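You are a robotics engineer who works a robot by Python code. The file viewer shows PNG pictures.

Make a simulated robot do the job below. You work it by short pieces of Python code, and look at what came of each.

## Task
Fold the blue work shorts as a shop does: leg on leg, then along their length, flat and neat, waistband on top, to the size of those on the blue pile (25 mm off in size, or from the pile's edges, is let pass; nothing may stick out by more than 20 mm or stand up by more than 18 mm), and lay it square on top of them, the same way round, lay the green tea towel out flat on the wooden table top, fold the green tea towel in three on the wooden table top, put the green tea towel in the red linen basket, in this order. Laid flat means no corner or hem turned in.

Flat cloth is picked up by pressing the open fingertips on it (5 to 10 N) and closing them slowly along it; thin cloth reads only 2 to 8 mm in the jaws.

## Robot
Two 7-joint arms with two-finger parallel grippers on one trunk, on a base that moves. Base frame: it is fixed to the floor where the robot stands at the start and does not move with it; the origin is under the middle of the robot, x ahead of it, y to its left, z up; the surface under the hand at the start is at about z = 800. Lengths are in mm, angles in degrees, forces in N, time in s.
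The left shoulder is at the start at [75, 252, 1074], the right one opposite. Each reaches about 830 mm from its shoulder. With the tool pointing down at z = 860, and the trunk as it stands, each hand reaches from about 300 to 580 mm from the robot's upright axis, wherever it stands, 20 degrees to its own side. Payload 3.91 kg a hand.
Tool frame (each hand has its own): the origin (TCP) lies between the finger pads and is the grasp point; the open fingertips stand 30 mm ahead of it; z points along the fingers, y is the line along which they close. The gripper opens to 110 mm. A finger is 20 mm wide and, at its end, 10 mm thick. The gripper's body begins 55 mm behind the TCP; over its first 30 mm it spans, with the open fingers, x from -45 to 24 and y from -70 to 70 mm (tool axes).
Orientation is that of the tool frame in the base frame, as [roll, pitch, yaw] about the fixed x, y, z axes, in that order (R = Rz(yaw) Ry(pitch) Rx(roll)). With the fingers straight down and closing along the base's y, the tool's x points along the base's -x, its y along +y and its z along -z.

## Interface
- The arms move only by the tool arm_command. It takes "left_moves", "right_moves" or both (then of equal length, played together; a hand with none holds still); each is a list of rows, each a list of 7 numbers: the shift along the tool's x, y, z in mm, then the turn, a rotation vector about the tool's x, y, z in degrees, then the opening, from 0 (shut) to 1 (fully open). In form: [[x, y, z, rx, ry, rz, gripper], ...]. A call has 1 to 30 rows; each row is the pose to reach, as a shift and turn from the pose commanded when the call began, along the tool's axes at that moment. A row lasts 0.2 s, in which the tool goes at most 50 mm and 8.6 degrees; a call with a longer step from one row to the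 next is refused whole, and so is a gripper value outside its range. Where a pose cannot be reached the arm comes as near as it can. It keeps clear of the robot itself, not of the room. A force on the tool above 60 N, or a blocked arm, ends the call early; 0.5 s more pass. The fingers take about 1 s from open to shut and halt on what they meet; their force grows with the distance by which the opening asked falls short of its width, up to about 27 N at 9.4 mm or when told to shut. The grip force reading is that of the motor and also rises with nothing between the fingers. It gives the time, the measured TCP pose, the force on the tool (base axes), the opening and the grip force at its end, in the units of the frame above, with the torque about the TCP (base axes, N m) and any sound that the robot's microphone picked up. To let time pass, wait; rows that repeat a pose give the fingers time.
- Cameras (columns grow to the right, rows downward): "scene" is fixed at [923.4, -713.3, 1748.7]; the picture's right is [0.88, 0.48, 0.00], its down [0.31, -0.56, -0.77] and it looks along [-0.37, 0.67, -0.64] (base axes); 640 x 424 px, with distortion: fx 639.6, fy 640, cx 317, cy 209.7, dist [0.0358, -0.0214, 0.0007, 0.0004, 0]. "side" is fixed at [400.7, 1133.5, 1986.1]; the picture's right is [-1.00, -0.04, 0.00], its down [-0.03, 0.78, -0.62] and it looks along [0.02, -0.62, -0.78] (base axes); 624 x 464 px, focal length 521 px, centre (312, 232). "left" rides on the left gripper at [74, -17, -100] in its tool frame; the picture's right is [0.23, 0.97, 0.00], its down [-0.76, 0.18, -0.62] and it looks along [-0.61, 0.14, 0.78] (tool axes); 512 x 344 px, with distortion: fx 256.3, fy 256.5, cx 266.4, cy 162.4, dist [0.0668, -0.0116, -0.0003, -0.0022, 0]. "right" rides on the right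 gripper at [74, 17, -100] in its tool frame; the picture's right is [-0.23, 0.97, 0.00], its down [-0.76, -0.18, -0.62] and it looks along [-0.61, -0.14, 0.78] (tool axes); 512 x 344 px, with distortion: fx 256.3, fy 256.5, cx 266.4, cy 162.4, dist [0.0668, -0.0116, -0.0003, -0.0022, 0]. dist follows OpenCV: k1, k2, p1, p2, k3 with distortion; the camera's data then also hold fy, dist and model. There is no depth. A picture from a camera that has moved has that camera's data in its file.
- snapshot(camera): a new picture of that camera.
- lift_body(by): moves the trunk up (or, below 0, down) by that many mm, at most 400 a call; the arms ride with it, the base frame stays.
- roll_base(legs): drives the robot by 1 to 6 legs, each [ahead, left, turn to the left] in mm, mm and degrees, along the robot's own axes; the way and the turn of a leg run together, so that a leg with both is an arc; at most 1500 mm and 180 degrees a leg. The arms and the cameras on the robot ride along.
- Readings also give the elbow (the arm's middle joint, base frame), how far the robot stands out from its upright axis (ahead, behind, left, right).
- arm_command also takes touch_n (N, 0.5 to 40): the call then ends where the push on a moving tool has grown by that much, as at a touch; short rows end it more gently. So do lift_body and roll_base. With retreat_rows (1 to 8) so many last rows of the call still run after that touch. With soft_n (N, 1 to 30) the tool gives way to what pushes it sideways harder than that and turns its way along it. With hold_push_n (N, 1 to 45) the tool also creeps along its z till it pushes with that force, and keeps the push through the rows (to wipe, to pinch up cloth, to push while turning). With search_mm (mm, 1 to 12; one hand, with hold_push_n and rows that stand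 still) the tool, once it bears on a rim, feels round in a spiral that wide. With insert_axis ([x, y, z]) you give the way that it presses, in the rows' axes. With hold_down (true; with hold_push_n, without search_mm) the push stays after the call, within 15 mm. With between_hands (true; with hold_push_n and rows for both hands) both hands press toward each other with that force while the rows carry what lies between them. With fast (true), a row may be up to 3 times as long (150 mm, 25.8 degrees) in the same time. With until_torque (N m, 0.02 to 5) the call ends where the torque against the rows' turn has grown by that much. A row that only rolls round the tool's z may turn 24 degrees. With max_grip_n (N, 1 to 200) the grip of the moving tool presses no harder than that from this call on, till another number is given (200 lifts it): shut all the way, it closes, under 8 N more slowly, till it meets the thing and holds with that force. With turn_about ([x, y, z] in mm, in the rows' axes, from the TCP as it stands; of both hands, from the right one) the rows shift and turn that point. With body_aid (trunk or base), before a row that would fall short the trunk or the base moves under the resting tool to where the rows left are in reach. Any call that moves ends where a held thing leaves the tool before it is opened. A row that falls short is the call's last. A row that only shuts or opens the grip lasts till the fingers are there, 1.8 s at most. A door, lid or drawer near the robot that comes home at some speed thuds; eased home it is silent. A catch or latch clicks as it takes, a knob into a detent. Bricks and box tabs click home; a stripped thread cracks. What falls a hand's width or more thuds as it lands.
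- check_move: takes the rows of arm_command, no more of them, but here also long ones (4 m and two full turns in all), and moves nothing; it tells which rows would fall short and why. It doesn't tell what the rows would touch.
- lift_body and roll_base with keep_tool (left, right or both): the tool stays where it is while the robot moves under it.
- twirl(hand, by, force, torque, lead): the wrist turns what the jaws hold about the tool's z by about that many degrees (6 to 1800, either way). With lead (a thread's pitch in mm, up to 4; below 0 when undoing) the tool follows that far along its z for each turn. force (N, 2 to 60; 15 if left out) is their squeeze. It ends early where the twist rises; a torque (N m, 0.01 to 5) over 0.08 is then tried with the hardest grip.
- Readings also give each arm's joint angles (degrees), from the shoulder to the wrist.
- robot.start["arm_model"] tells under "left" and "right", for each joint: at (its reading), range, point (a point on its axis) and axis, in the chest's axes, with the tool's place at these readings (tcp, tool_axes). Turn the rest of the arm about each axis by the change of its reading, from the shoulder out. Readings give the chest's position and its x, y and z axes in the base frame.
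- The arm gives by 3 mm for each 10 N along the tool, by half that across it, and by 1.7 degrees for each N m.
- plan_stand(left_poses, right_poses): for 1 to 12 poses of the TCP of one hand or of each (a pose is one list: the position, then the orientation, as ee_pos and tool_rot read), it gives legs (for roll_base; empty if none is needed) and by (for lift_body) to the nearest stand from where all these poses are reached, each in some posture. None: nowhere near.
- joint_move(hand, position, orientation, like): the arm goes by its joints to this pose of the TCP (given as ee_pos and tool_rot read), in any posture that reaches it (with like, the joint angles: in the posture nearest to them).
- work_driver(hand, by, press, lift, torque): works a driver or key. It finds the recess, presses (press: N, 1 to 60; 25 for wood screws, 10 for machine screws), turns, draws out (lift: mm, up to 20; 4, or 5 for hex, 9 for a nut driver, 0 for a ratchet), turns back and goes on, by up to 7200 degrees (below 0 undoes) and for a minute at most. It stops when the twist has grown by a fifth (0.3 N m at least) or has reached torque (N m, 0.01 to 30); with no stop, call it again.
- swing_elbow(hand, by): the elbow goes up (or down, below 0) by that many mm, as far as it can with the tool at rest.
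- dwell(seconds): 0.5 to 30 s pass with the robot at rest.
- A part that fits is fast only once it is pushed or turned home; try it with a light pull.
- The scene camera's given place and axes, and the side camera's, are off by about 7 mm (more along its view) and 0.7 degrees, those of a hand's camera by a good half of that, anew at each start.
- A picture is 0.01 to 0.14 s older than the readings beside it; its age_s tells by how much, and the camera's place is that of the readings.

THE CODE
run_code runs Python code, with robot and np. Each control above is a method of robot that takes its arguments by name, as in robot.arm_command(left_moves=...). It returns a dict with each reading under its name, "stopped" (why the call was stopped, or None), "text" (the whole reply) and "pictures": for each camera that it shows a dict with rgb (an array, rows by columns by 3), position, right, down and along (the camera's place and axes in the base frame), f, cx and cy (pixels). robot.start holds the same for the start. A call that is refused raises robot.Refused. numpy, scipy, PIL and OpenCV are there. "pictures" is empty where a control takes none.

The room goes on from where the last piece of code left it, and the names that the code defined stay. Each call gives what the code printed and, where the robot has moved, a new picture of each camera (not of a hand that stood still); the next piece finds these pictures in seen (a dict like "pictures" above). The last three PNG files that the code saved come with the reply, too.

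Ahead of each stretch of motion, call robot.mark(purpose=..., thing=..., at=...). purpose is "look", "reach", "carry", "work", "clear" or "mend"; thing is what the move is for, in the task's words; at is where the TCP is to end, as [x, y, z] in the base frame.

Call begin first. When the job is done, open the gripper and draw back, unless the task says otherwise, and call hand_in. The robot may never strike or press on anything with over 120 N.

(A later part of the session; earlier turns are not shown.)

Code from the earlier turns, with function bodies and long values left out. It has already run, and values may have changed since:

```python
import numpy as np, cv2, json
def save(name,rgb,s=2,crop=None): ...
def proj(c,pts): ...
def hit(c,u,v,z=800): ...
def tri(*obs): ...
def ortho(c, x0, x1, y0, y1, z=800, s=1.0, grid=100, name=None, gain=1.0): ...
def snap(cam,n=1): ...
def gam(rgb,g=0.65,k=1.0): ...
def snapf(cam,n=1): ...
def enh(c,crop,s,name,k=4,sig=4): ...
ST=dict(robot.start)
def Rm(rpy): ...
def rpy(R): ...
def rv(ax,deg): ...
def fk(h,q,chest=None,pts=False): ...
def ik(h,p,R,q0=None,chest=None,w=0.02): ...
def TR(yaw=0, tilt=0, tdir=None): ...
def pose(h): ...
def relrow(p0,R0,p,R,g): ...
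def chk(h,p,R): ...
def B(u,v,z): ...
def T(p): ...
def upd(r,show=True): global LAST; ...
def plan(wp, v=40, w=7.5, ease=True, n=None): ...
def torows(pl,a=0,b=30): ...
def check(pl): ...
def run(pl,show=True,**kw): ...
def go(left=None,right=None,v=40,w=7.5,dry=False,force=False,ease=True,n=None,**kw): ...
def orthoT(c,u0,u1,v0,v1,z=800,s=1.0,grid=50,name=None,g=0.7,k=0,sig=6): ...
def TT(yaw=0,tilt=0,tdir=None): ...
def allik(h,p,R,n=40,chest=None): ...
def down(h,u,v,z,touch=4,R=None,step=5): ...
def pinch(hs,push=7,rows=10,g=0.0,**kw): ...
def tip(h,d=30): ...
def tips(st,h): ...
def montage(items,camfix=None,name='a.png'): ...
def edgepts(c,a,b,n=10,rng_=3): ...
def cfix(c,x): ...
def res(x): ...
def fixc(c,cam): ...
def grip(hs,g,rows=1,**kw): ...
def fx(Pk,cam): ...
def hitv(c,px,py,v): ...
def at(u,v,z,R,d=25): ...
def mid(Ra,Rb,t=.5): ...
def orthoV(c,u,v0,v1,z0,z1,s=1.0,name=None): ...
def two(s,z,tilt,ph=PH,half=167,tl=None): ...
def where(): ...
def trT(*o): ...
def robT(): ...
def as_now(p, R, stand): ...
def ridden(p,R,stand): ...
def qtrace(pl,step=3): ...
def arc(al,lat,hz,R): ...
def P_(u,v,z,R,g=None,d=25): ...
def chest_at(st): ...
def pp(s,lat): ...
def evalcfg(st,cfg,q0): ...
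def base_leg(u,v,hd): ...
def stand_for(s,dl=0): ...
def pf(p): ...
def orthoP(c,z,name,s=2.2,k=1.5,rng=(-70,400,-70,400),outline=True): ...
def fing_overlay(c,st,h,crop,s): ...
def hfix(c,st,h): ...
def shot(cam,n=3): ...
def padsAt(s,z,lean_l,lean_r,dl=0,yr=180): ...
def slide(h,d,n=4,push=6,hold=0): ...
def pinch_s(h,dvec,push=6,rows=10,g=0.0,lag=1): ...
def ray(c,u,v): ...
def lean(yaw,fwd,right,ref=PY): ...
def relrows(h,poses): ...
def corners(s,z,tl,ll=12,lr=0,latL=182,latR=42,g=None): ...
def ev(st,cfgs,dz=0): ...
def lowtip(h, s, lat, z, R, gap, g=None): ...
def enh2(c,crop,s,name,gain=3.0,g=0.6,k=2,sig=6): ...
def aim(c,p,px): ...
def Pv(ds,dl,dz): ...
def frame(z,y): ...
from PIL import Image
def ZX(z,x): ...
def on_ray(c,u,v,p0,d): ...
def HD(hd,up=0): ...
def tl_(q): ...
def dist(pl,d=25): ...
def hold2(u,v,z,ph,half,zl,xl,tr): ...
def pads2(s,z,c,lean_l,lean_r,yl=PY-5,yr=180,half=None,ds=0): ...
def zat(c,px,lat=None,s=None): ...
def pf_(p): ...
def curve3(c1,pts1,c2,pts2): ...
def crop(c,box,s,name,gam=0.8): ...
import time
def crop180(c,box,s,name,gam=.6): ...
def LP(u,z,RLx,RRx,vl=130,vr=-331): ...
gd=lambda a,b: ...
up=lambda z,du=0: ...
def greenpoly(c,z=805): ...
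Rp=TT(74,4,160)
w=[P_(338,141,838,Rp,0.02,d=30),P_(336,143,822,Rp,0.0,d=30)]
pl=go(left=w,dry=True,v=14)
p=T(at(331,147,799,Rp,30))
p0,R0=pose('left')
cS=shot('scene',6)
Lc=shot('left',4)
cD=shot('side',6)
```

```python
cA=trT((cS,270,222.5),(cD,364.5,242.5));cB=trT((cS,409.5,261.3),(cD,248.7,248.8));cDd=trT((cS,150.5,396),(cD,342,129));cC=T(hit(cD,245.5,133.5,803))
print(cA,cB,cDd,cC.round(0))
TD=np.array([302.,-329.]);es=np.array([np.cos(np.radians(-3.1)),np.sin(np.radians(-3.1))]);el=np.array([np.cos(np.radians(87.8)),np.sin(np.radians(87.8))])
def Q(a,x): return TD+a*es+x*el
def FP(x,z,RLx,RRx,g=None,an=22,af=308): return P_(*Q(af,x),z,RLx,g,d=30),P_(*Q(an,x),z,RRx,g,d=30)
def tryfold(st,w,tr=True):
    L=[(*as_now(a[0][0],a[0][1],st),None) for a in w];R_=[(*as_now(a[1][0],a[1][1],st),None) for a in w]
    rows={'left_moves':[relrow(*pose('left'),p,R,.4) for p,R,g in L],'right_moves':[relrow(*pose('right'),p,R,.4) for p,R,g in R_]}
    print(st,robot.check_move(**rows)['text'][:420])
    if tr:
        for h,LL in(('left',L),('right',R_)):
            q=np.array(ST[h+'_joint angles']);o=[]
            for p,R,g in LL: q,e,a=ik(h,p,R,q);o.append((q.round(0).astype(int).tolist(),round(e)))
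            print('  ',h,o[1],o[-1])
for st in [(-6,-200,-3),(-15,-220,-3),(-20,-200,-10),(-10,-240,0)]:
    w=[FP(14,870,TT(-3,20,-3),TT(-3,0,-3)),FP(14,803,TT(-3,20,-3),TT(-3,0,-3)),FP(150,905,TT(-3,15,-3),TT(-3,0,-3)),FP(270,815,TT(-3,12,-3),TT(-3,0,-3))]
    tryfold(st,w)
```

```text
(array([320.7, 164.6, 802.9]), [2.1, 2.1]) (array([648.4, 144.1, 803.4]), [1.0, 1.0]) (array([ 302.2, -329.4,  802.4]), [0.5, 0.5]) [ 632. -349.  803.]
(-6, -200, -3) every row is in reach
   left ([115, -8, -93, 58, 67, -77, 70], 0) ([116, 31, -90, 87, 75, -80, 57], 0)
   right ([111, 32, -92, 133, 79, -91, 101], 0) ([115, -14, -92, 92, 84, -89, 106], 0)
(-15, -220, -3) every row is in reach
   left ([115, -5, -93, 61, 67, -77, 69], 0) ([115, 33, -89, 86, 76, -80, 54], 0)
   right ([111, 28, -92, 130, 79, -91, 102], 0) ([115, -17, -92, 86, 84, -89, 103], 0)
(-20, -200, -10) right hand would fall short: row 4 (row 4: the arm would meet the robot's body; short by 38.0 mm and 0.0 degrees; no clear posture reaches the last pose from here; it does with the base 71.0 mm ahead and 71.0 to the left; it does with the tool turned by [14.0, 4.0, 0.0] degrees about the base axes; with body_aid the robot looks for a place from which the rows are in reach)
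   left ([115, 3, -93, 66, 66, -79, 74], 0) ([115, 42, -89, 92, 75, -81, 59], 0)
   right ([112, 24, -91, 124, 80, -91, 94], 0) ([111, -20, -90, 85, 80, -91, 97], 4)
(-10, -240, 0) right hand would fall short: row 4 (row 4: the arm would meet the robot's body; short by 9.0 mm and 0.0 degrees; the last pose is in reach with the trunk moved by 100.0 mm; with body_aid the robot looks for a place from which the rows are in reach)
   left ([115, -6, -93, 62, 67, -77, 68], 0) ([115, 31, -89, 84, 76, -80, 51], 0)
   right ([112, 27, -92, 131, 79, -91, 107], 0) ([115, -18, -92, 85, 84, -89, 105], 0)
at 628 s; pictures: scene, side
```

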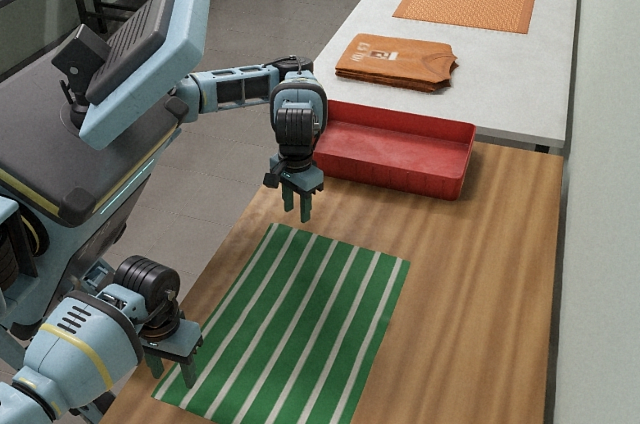

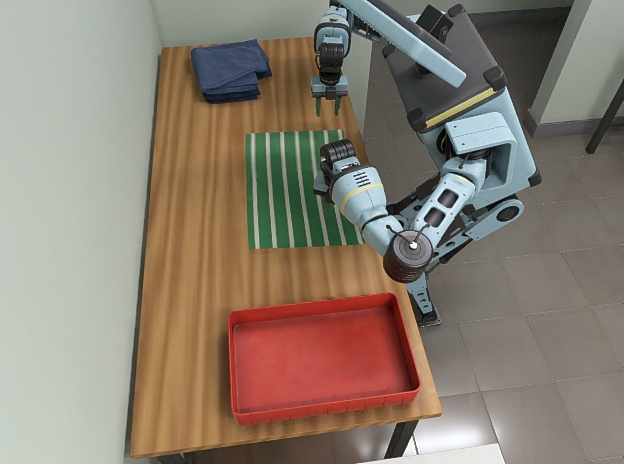

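```python
st=(-4,-188,-2.5)
w=[FP(14,870,TT(-3,20,-3),TT(-3,0,-3)),FP(14,803,TT(-3,20,-3),TT(-3,0,-3)),FP(150,905,TT(-3,15,-3),TT(-3,0,-3)),FP(290,815,TT(-3,12,-3),TT(-3,0,-3))]
tryfold(st,w)
robot.mark(purpose='reach',thing='green tea towel',at=w[1][1][0].tolist())
upd(robot.roll_base(legs=[base_leg(*st)]),False);where()
RLf=TT(-3,19,-3);RRn=TT(-3,0,-3)
a=FP(14,850,RLf,RRn,0.4)
L0,R0=pose('left')[1],pose('right')[1]
Lw=[P_(560,-190,895,mid(L0,RLf,.65),0.4,d=30),a[0]];Rw=[P_(335,-345,868,mid(R0,RRn,.65),0.4,d=30),a[1]]
pl=go(left=Lw,right=Rw,dry=True);qtrace(pl,100)
go(left=Lw,right=Rw)
Lc=shot('left',4);Rr=shot('right',4);cS=shot('scene',2);cD=shot('side',2)
orthoT(Lc,560,680,-400,-260,z=803,s=6,grid=10,name='a.png');orthoT(Rr,270,390,-390,-250,z=803,s=6,grid=10,name='b.png')
print(T(tip('left')),T(tip('right')))
```

```text
(-4, -188, -2.5) every row is in reach
   left ([115, -11, -94, 54, 68, -77, 69], 0) ([116, 32, -90, 87, 75, -80, 57], 0)
   right ([111, 35, -92, 135, 79, -91, 101], 0) ([115, -15, -92, 91, 84, -89, 106], 0)
robot uv [  -3. -192.] hd -2.9 chest [  55. -194. 1088.] elbows [ 317.  295. 1044.] [ 242. -725. 1066.] [-342.0, 173.0]
rows 14 CHECK: every row is in reach
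l 0 [ 111.   51.  -73.  127.   90. -101.  136.] 0.0 0.0 elb [ 324.  287. 1045.]
l 13 [117. -11. -88.  55.  68. -83.  67.] 0.0 0.0 elb [ 399.  -52. 1058.]
r 0 [116.  58. -81. 139.  90. -94.  -7.] 0.0 0.0 elb [ 247. -723. 1065.]
r 13 [115.  34. -85. 136.  87. -95. 102.] 0.0 0.0 elb [ 341. -624. 1047.]
t=632.6 stop=None
  l uvz=[ 601.  -331.3  878.8] rot=[179.7, 19.0, -173.5] F=[0.5, 0.4, -0.3] gap=43.1 gf=0.0 q=[117, -12, -87, 54, 67, -83, 66]
  r uvz=[ 324.4 -315.3  879.9] rot=[-179.8, 0.0, -173.4] F=[0.6, 0.5, 0.5] gap=43.7 gf=0.1 q=[114, 34, -85, 136, 87, -95, 102]
   left joints allow a turn about the tool's z of: [240.0, -110.0] | right joints allow a turn about the tool's z of: [70.0, -270.0]
[ 610.73278166 -331.68217709  850.43483156] [ 324.41303041 -315.37291438  849.90018277]
at 633 s; pictures: scene, right, left, side, a.png, b.png
```

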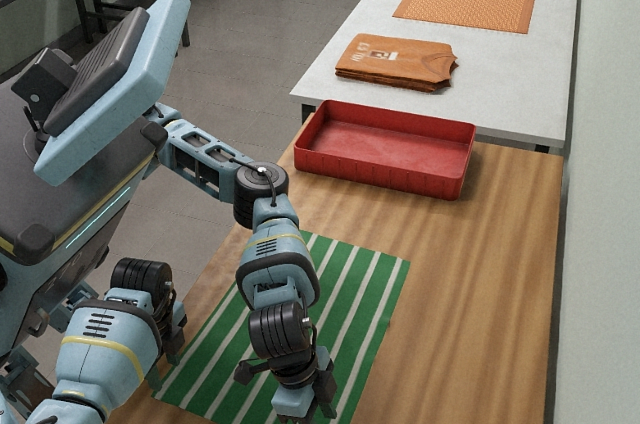

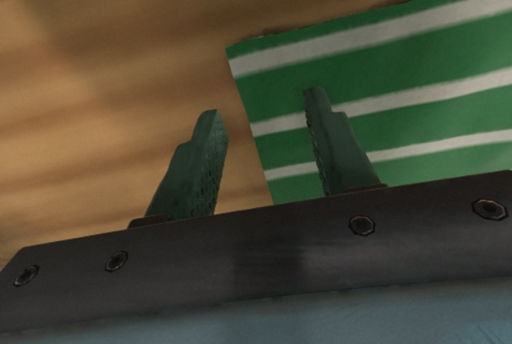

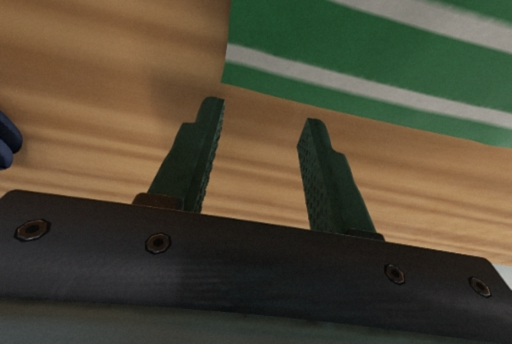

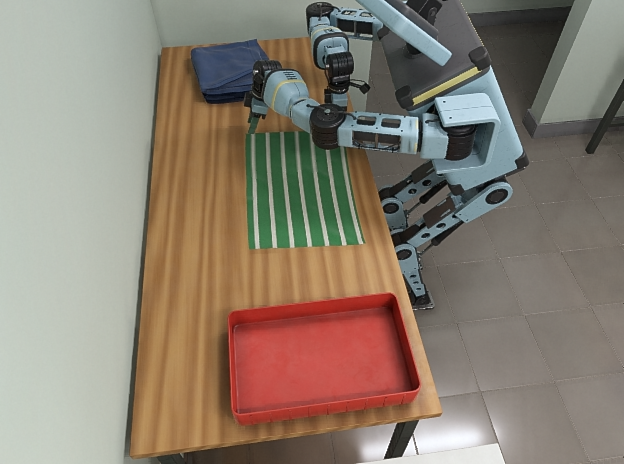

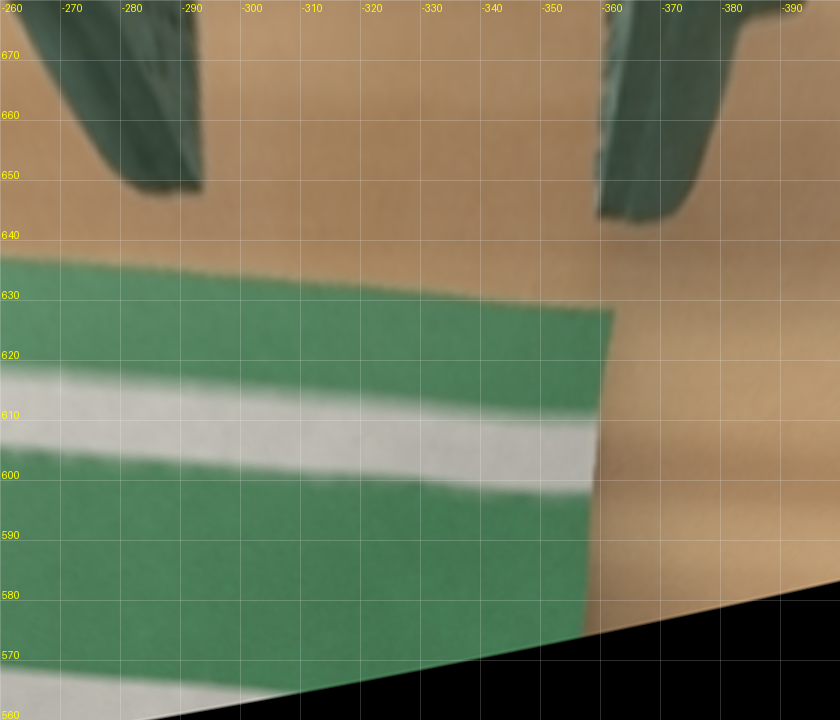

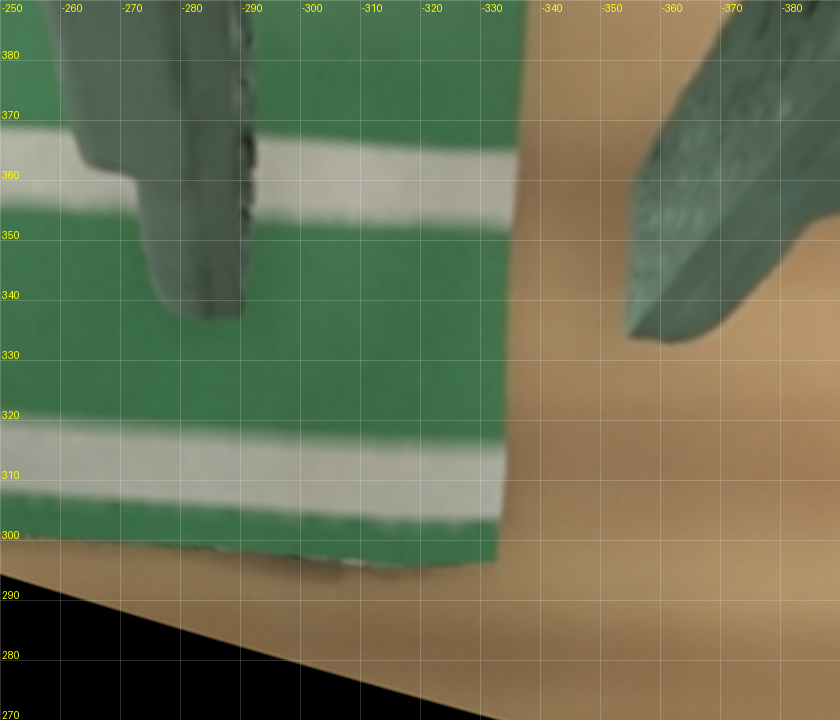

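```python
robot.mark(purpose='reach',thing='green tea towel',at=at(317,-319.5,803,RRn,30).tolist())
go(left=[P_(612,-345,816,RLf,d=30)],right=[P_(317,-319.5,813,RRn,d=30)],v=18)
go(left=[P_(612,-345,801,RLf,d=30)],right=[P_(317,-319.5,798,RRn,d=30)],ease=False,n=4,touch_n=4)
Lc=shot('left',3);Rr=shot('right',3)
crop(Lc,(150,30,380,190),4.5,'a.png',.6);crop(Rr,(150,30,380,190),4.5,'b.png',.6)
print(T(tip('left')),T(tip('right')))
```

```text
t=633.7 stop=None
  l uvz=[ 602.  -344.4  844.6] rot=[-179.7, 19.2, -173.3] F=[0.4, 0.6, -0.3] gap=43.1 gf=0.0 q=[114, -14, -88, 49, 65, -79, 66]
  r uvz=[ 316.7 -319.8  843.4] rot=[-179.8, 0.0, -173.3] F=[0.2, 0.6, 0.4] gap=43.7 gf=0.0 q=[111, 35, -90, 137, 80, -93, 102]
   left joints allow a turn about the tool's z of: [240.0, -110.0] | right joints allow a turn about the tool's z of: [70.0, -270.0]
t=635.1 stop=stopped in row 4 (left hand): the force on the tool changed by as much as was asked; the commanded pose now lies on the row's line, as far along as the tool got
  l uvz=[ 601.5 -344.7  833.9] rot=[179.9, 19.1, -173.1] F=[0.3, 0.6, 0.5] gap=43.1 gf=0.1 q=[113, -15, -89, 48, 64, -79, 66]
  r uvz=[ 317.  -320.1  832.1] rot=[179.7, -0.2, -173.4] F=[0.3, 0.5, 1.1] gap=43.7 gf=0.2 q=[109, 36, -90, 137, 78, -92, 101]
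   left joints allow a turn about the tool's z of: [240.0, -110.0] | right joints allow a turn about the tool's z of: [70.0, -270.0] | stopped in row 4 (left hand): the force on the tool changed by as much as was asked; the commanded pose now lies on the row's line, as far along as the tool got
[ 611.33245049 -345.10553063  805.55157581] [ 316.90461446 -319.92487583  802.100594  ]
at 635 s; pictures: scene, right, left, side, a.png, b.png
```

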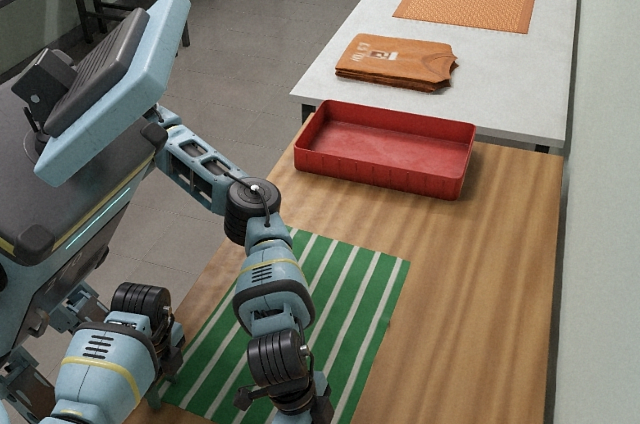

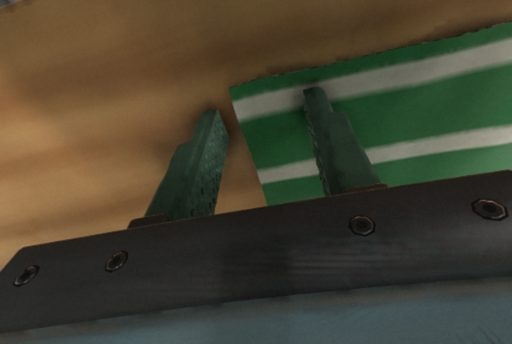

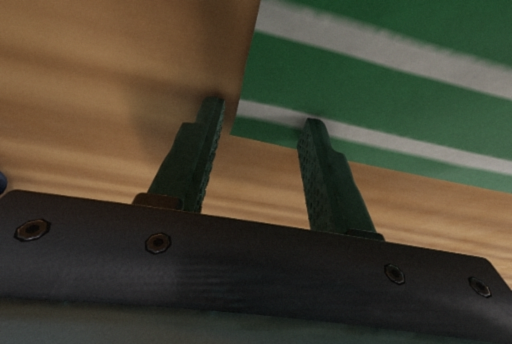

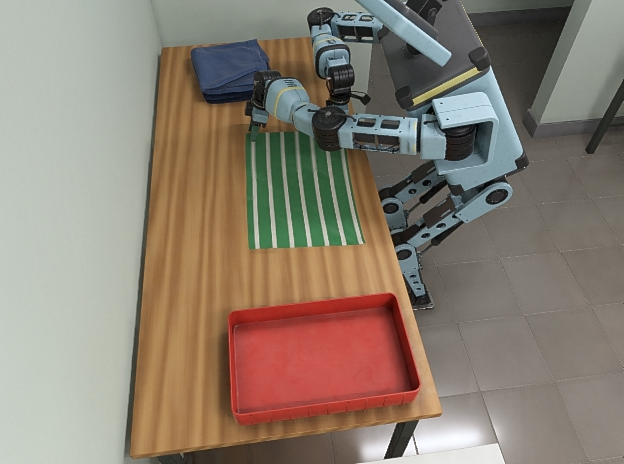

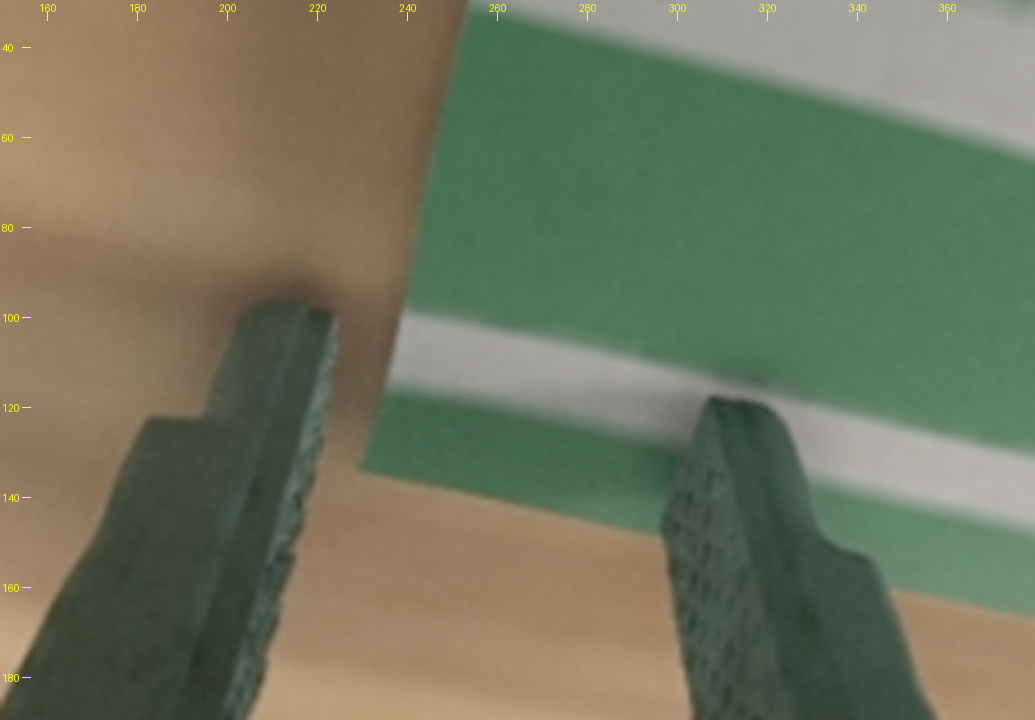

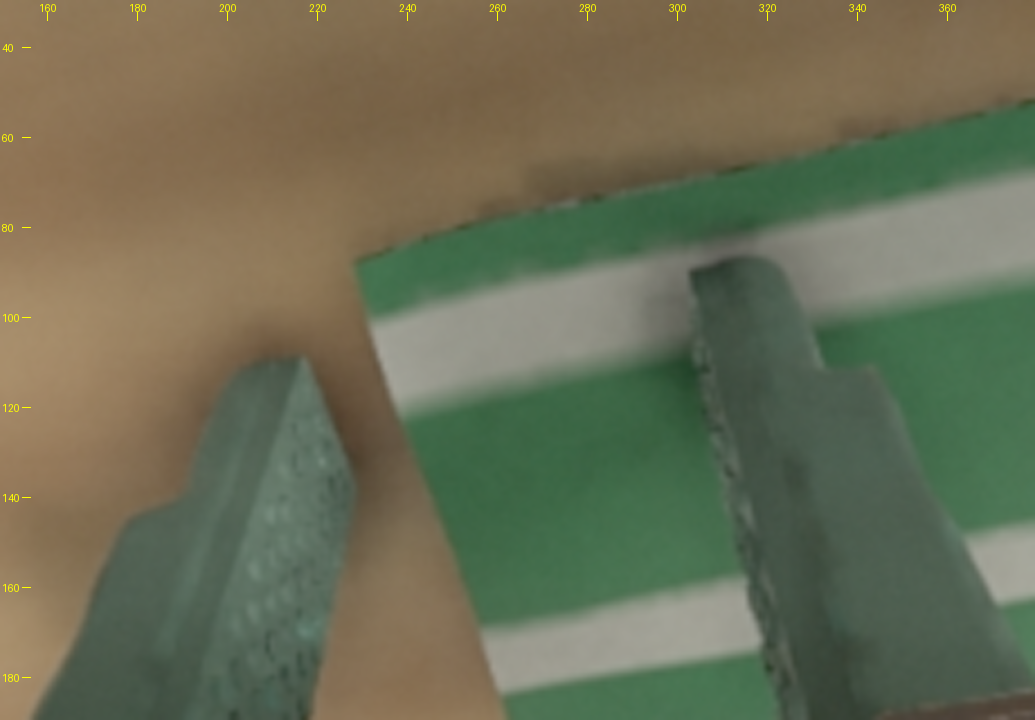

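```python
robot.mark(purpose='work',thing='green tea towel',at=pose('right')[0].tolist())
pinch(['left','right'],push=6,rows=8)
Lc=shot('left',3);Rr=shot('right',3);cS=shot('scene',3);cD=shot('side',3)
crop(Lc,(150,0,380,160),4.5,'a.png',.6);crop(Rr,(150,30,380,190),4.5,'b.png',.6)
I1=orthoT(cS,280,700,-400,200,z=803,s=1.4);I2=orthoT(cD,280,700,-400,200,z=803,s=1.4)
W=Image.new('RGB',(I1.width*2,I1.height));W.paste(I1,(0,0));W.paste(I2,(I1.width,0));W.save('c.png')
print(T(tip('left')),T(tip('right')))
```

```text
t=643.9 stop=None
  l uvz=[ 602.7 -344.1  833.5] rot=[-179.9, 19.2, -173.0] F=[0.7, 1.1, 7.8] gap=2.8 gf=8.8 q=[113, -15, -88, 48, 64, -79, 65]
  r uvz=[ 317.  -318.9  831.4] rot=[179.4, 0.1, -173.2] F=[1.0, 0.0, 3.8] gap=2.5 gf=26.9 q=[109, 36, -90, 137, 77, -92, 101]
   left joints allow a turn about the tool's z of: [240.0, -110.0] | right joints allow a turn about the tool's z of: [70.0, -270.0]
[ 612.59672102 -344.5921219   805.16875204] [ 317.07391513 -318.55974357  801.40169061]
at 644 s; pictures: scene, right, left, side, a.png, b.png, c.png
```

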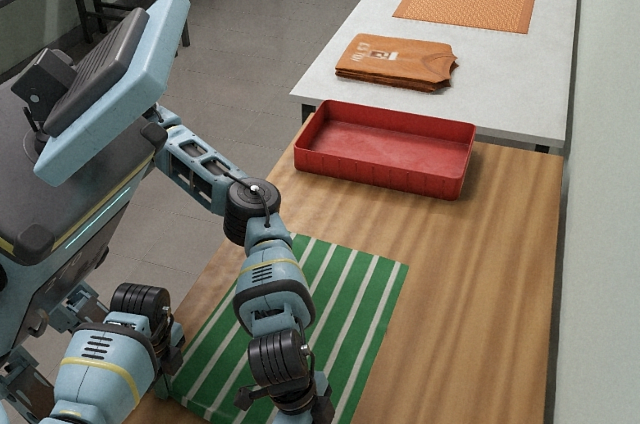

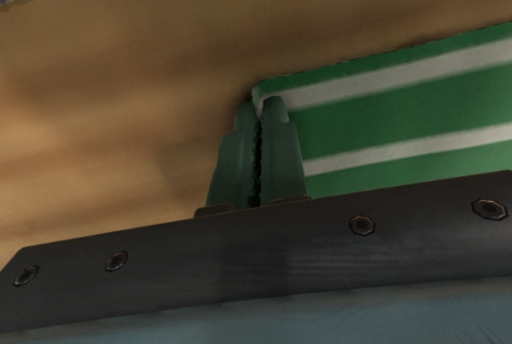

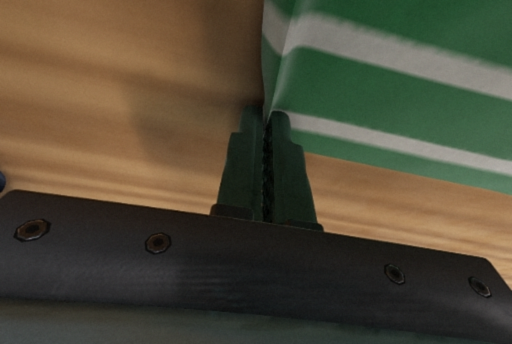

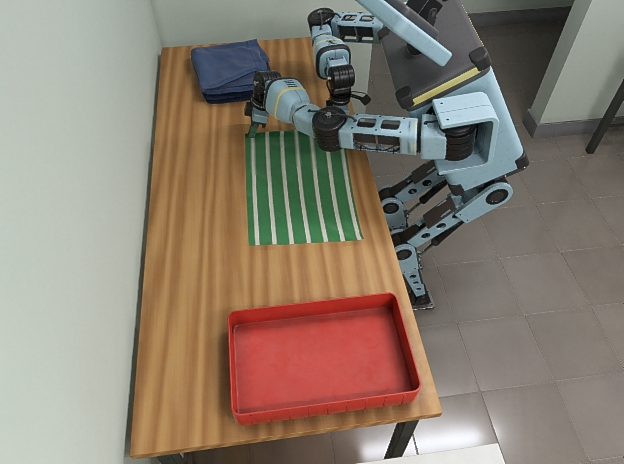

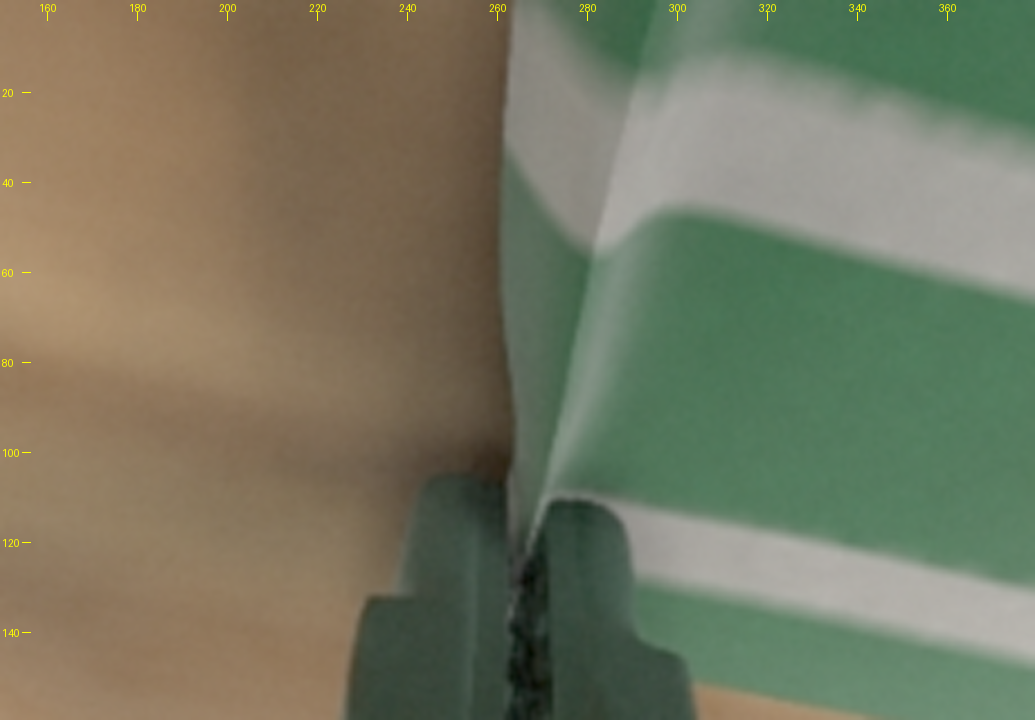

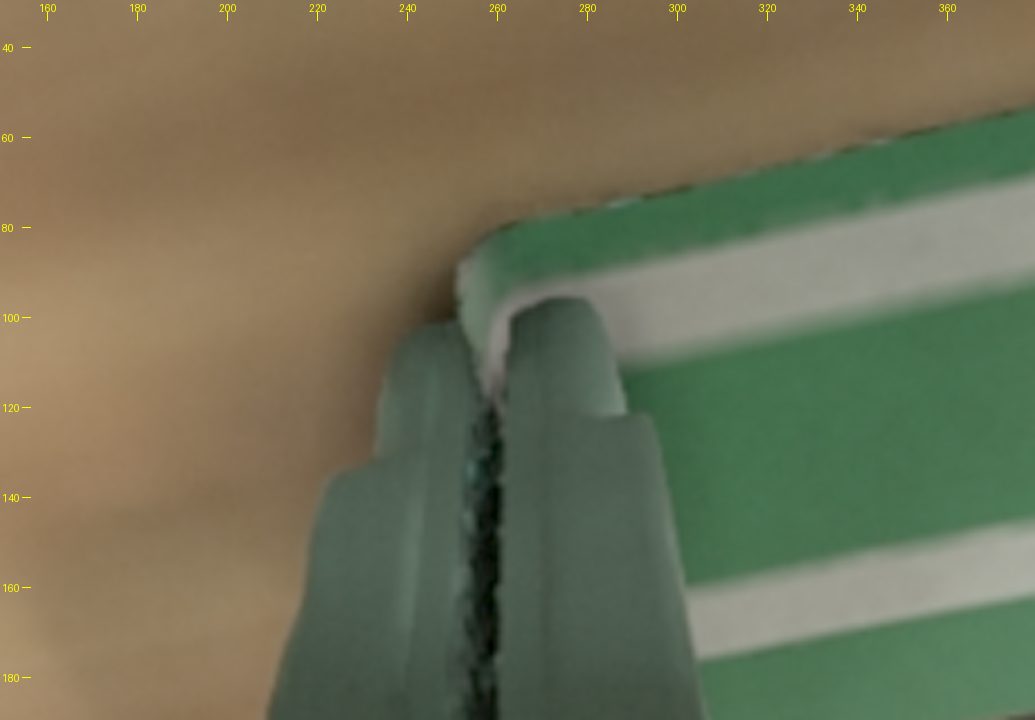

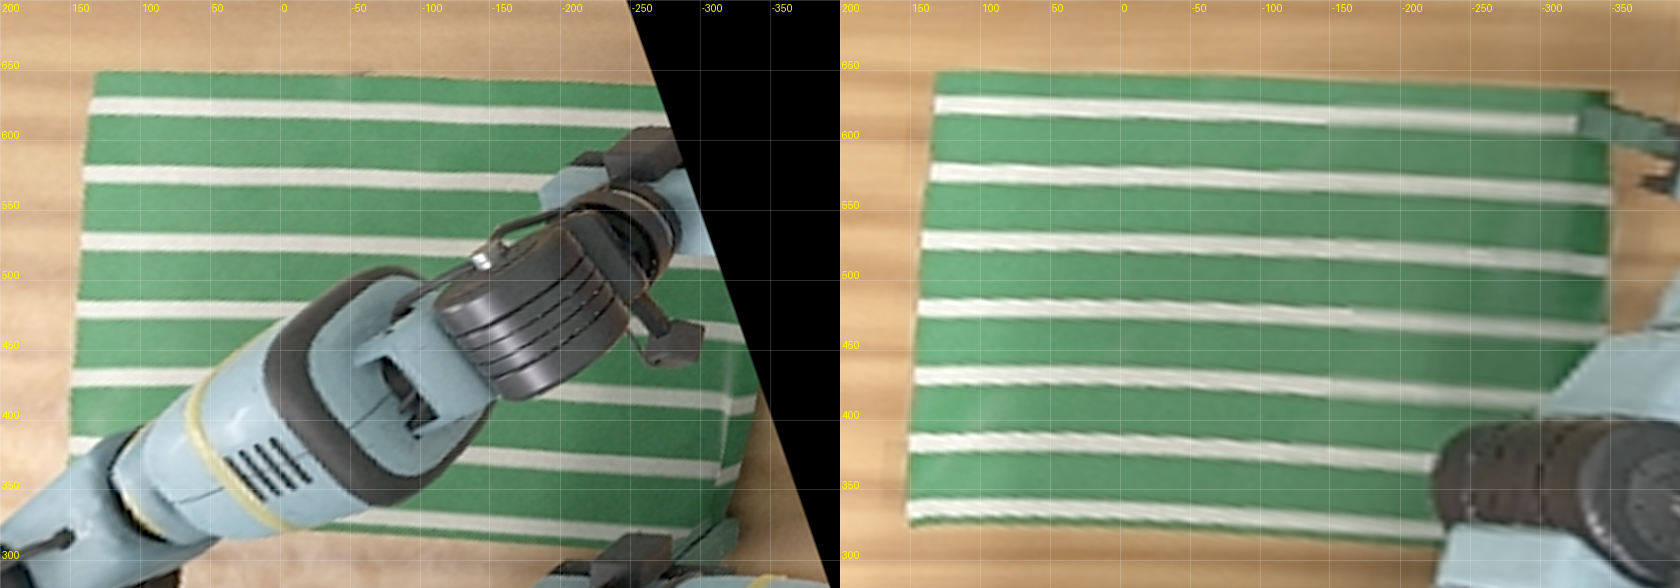

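```python
tl=T(tip('left'));tr_=T(tip('right'))
dF=np.array([17.,265.])
def FW(f,z,RLx,RRx): return P_(*(tl[:2]+dF*f+np.array([1.,0])*min(1,f*8)),z+3,RLx,d=30),P_(*(tr_[:2]+dF*f),z,RRx,d=30)
w=[FW(.06,822,RLf,RRn),FW(.30,880,TT(-3,17,-3),RRn),FW(.52,905,TT(-3,15,-3),RRn),FW(.76,872,TT(-3,12,-3),RRn),FW(1,818,TT(-3,8,-3),RRn)]
pl=go(left=[x[0] for x in w],right=[x[1] for x in w],v=22,dry=True);qtrace(pl,100);print(dist(pl,28))
robot.mark(purpose='work',thing='green tea towel',at=w[-1][1][0].tolist())
go(left=[x[0] for x in w],right=[x[1] for x in w],v=22)
Lc=shot('left',3);Rr=shot('right',3);cS=shot('scene',3);cD=shot('side',3)
crop(cS,(150,180,460,424),3.5,'a.png',.7)
I1=orthoT(cS,280,700,-400,200,z=806,s=1.4);I2=orthoT(cD,280,700,-400,200,z=806,s=1.4)
W=Image.new('RGB',(I1.width*2,I1.height));W.paste(I1,(0,0));W.paste(I2,(I1.width,0));W.save('c.png')
print(T(tip('left')),T(tip('right')))
```

```text
rows 17 CHECK: every row is in reach
l 0 [113. -14. -88.  49.  64. -79.  66.] 0.0 0.0 elb [ 391.  -68. 1034.]
l 16 [112.  25. -83.  78.  75. -87.  52.] 0.0 0.0 elb [ 400.  157. 1033.]
r 0 [109.  35. -90. 137.  79. -92. 102.] 0.0 0.0 elb [ 335. -624. 1019.]
r 16 [114. -13. -91.  94.  83. -91. 107.] 0.0 0.0 elb [ 379. -359. 1038.]
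[296, 296, 297, 297, 297, 297, 297, 297, 297, 297, 297, 297, 297, 297, 297, 297, 297]
t=647.7 stop=None
  l uvz=[627.3 -79.3 847.2] rot=[-179.8, 7.7, -173.5] F=[0.6, 0.2, -0.1] gap=2.8 gf=8.2 q=[112, 25, -82, 78, 75, -87, 52]
  r uvz=[334.2 -54.5 844.6] rot=[-179.8, -0.1, -173.3] F=[0.5, 0.0, 0.5] gap=2.5 gf=26.6 q=[114, -13, -92, 94, 83, -91, 107]
   left joints allow a turn about the tool's z of: [220.0, -120.0] | right joints allow a turn about the tool's z of: [70.0, -280.0]
[631.30978739 -79.65682988 817.47068513] [334.13949865 -54.58951064 814.60022846]
at 648 s; pictures: scene, right, left, side, a.png, c.png
```

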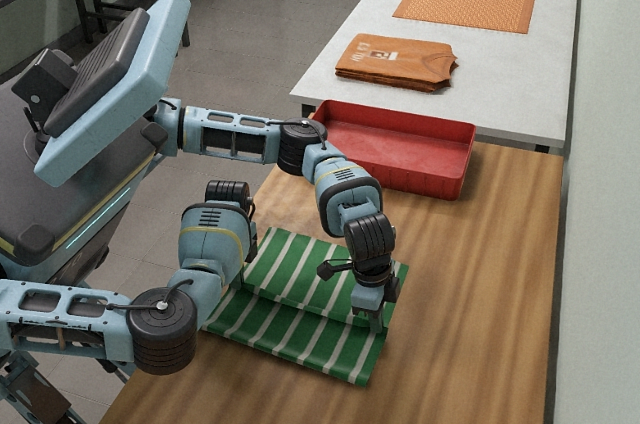

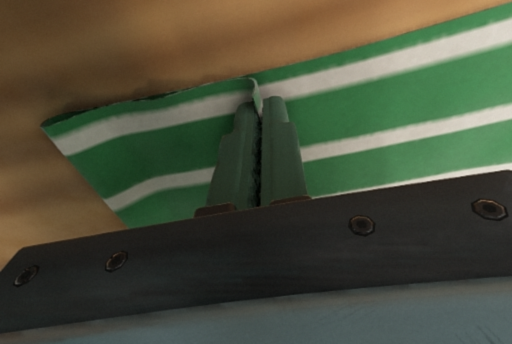

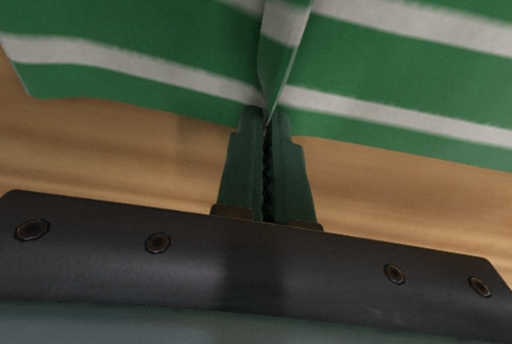

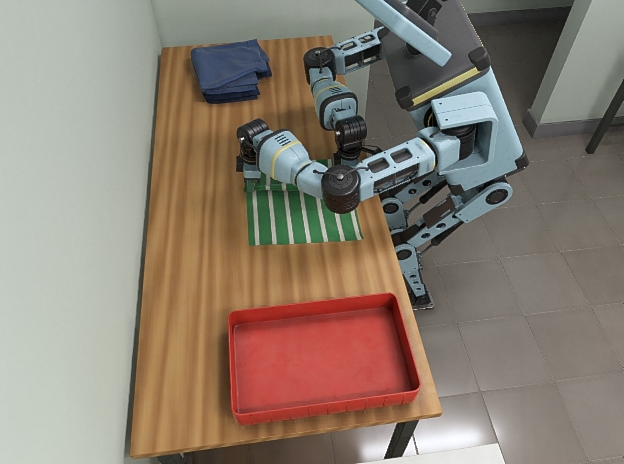

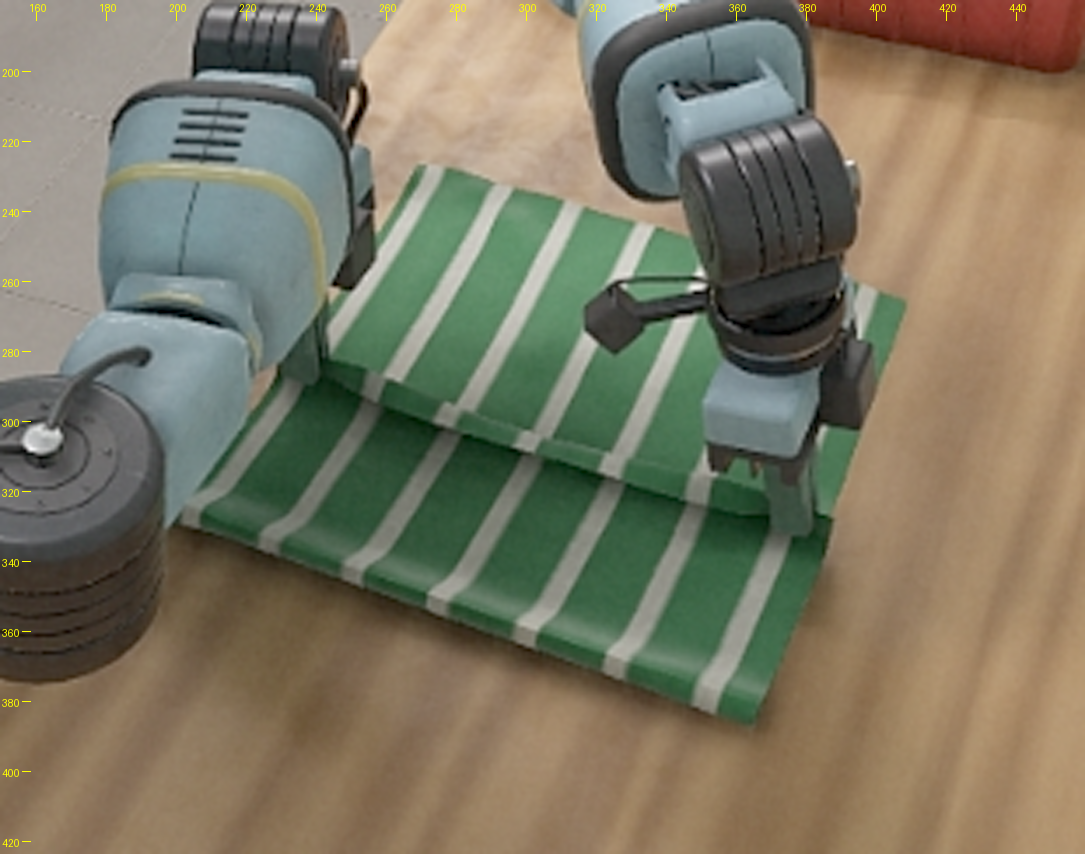

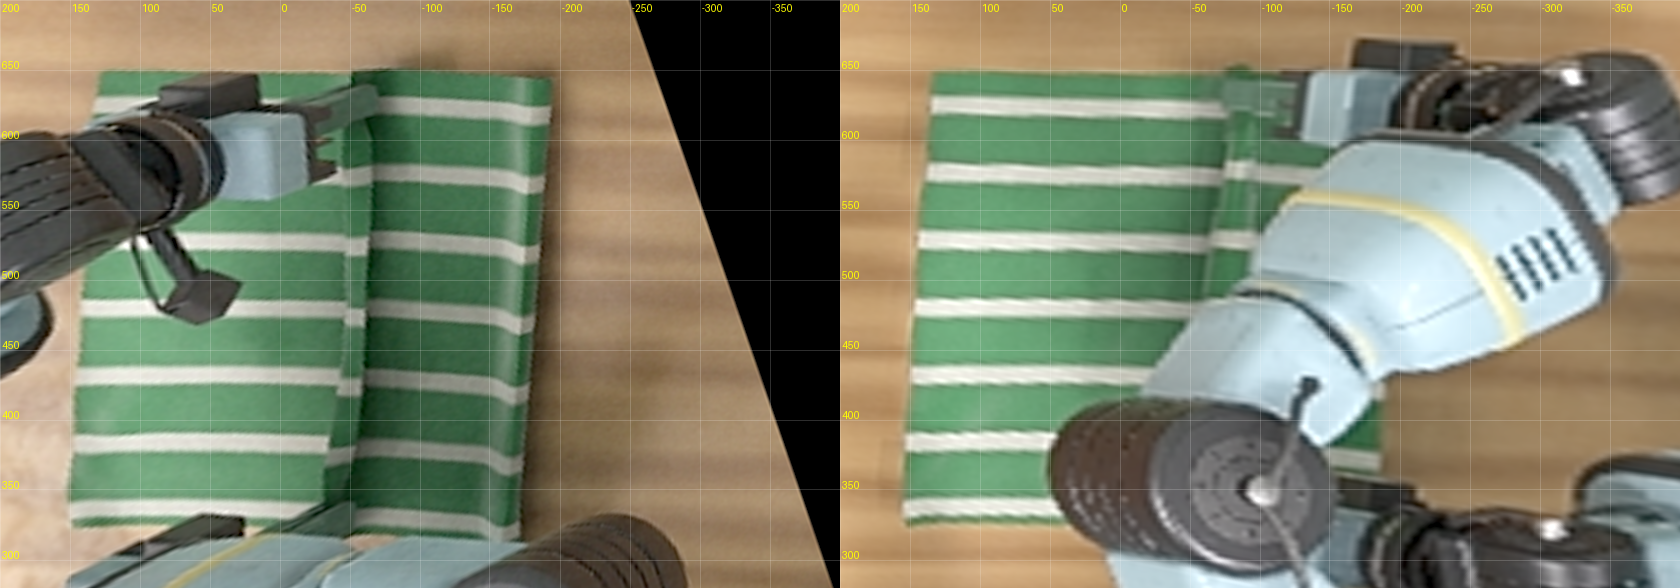

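```python
pl_,Rl_=pose('left');pr_,Rr_=pose('right')
mv=lambda z,dv:B(0,dv,z)
seq=[(0,4,.15),(0,10,.34),(0,16,.4),(2,23,.4),(10,30,.4),(24,35,.4),(36,38,.4),(40,39,.4)]
plx={'left':[(pl_+mv(z,d),Rl_,g) for z,d,g in seq],'right':[(pr_+mv(z,d),Rr_,g) for z,d,g in seq]}
print(check(plx))
```

```text
right hand would fall short: row 5, 6, 7, 8 (row 5: the arm would meet the robot's body; short by 11.0 mm and 0.0 degrees; no clear posture reaches the last pose from here; it does with the base 71.0 mm ahead and 71.0 to the left; it does with the tool turned by [9.0, 12.0, 0.0] degrees about the base axes; with body_aid the robot looks for a place from which the rows are in reach)
at 648 s; pictures: scene, side
```

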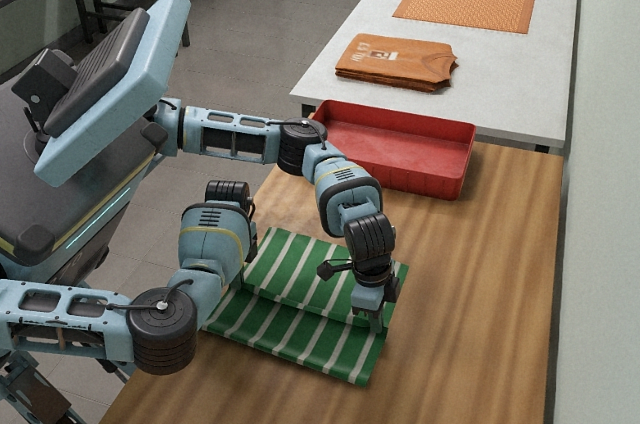

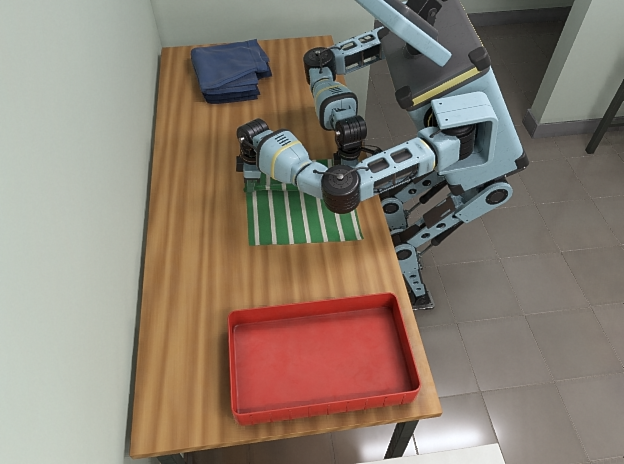

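```python
tl=T(tip('left'));tr_=T(tip('right'))
seq=[(0,4,.15),(0,10,.34),(1,16,.4),(3,22,.4),(11,28,.4),(25,32,.4),(38,34,.4),(43,34,.4)]
plx={'left':[P_(tl[0],tl[1]+d,tl[2]+z,Rl_,g,d=30) for z,d,g in seq],'right':[P_(tr_[0],tr_[1]+d,tr_[2]+z+1,TT(-3,d*.3,90),g,d=30) for z,d,g in seq]}
t=check(plx);print(t)
if 'short' not in t:
    robot.mark(purpose='clear',thing='green tea towel',at=plx['right'][-1][0].tolist())
    run(plx);time.sleep(1)
    Lc=shot('left',3);Rr=shot('right',3);cS=shot('scene',3);cD=shot('side',3)
    crop(cS,(180,200,430,400),4.5,'a.png',.7)
    I1=orthoT(cS,280,700,-300,200,z=806,s=1.6);I2=orthoT(cD,280,700,-300,200,z=806,s=1.6)
    W=Image.new('RGB',(I1.width*2,I1.height));W.paste(I1,(0,0));W.paste(I2,(I1.width,0));W.save('c.png')
```

```text
every row is in reach
t=650.2 stop=None
  l uvz=[627.2 -45.3 891. ] rot=[-179.9, 7.8, -173.4] F=[0.2, 0.3, -0.2] gap=44.0 gf=0.0 q=[116, 30, -81, 81, 78, -90, 50]
  r uvz=[333.7 -25.9 888.3] rot=[169.8, -0.6, -173.2] F=[0.0, 0.5, 0.2] gap=44.0 gf=0.1 q=[114, -12, -85, 96, 81, -87, 107]
   left joints allow a turn about the tool's z of: [220.0, -120.0] | right joints allow a turn about the tool's z of: [70.0, -280.0]
at 650 s; pictures: scene, right, left, side, a.png, c.png
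```

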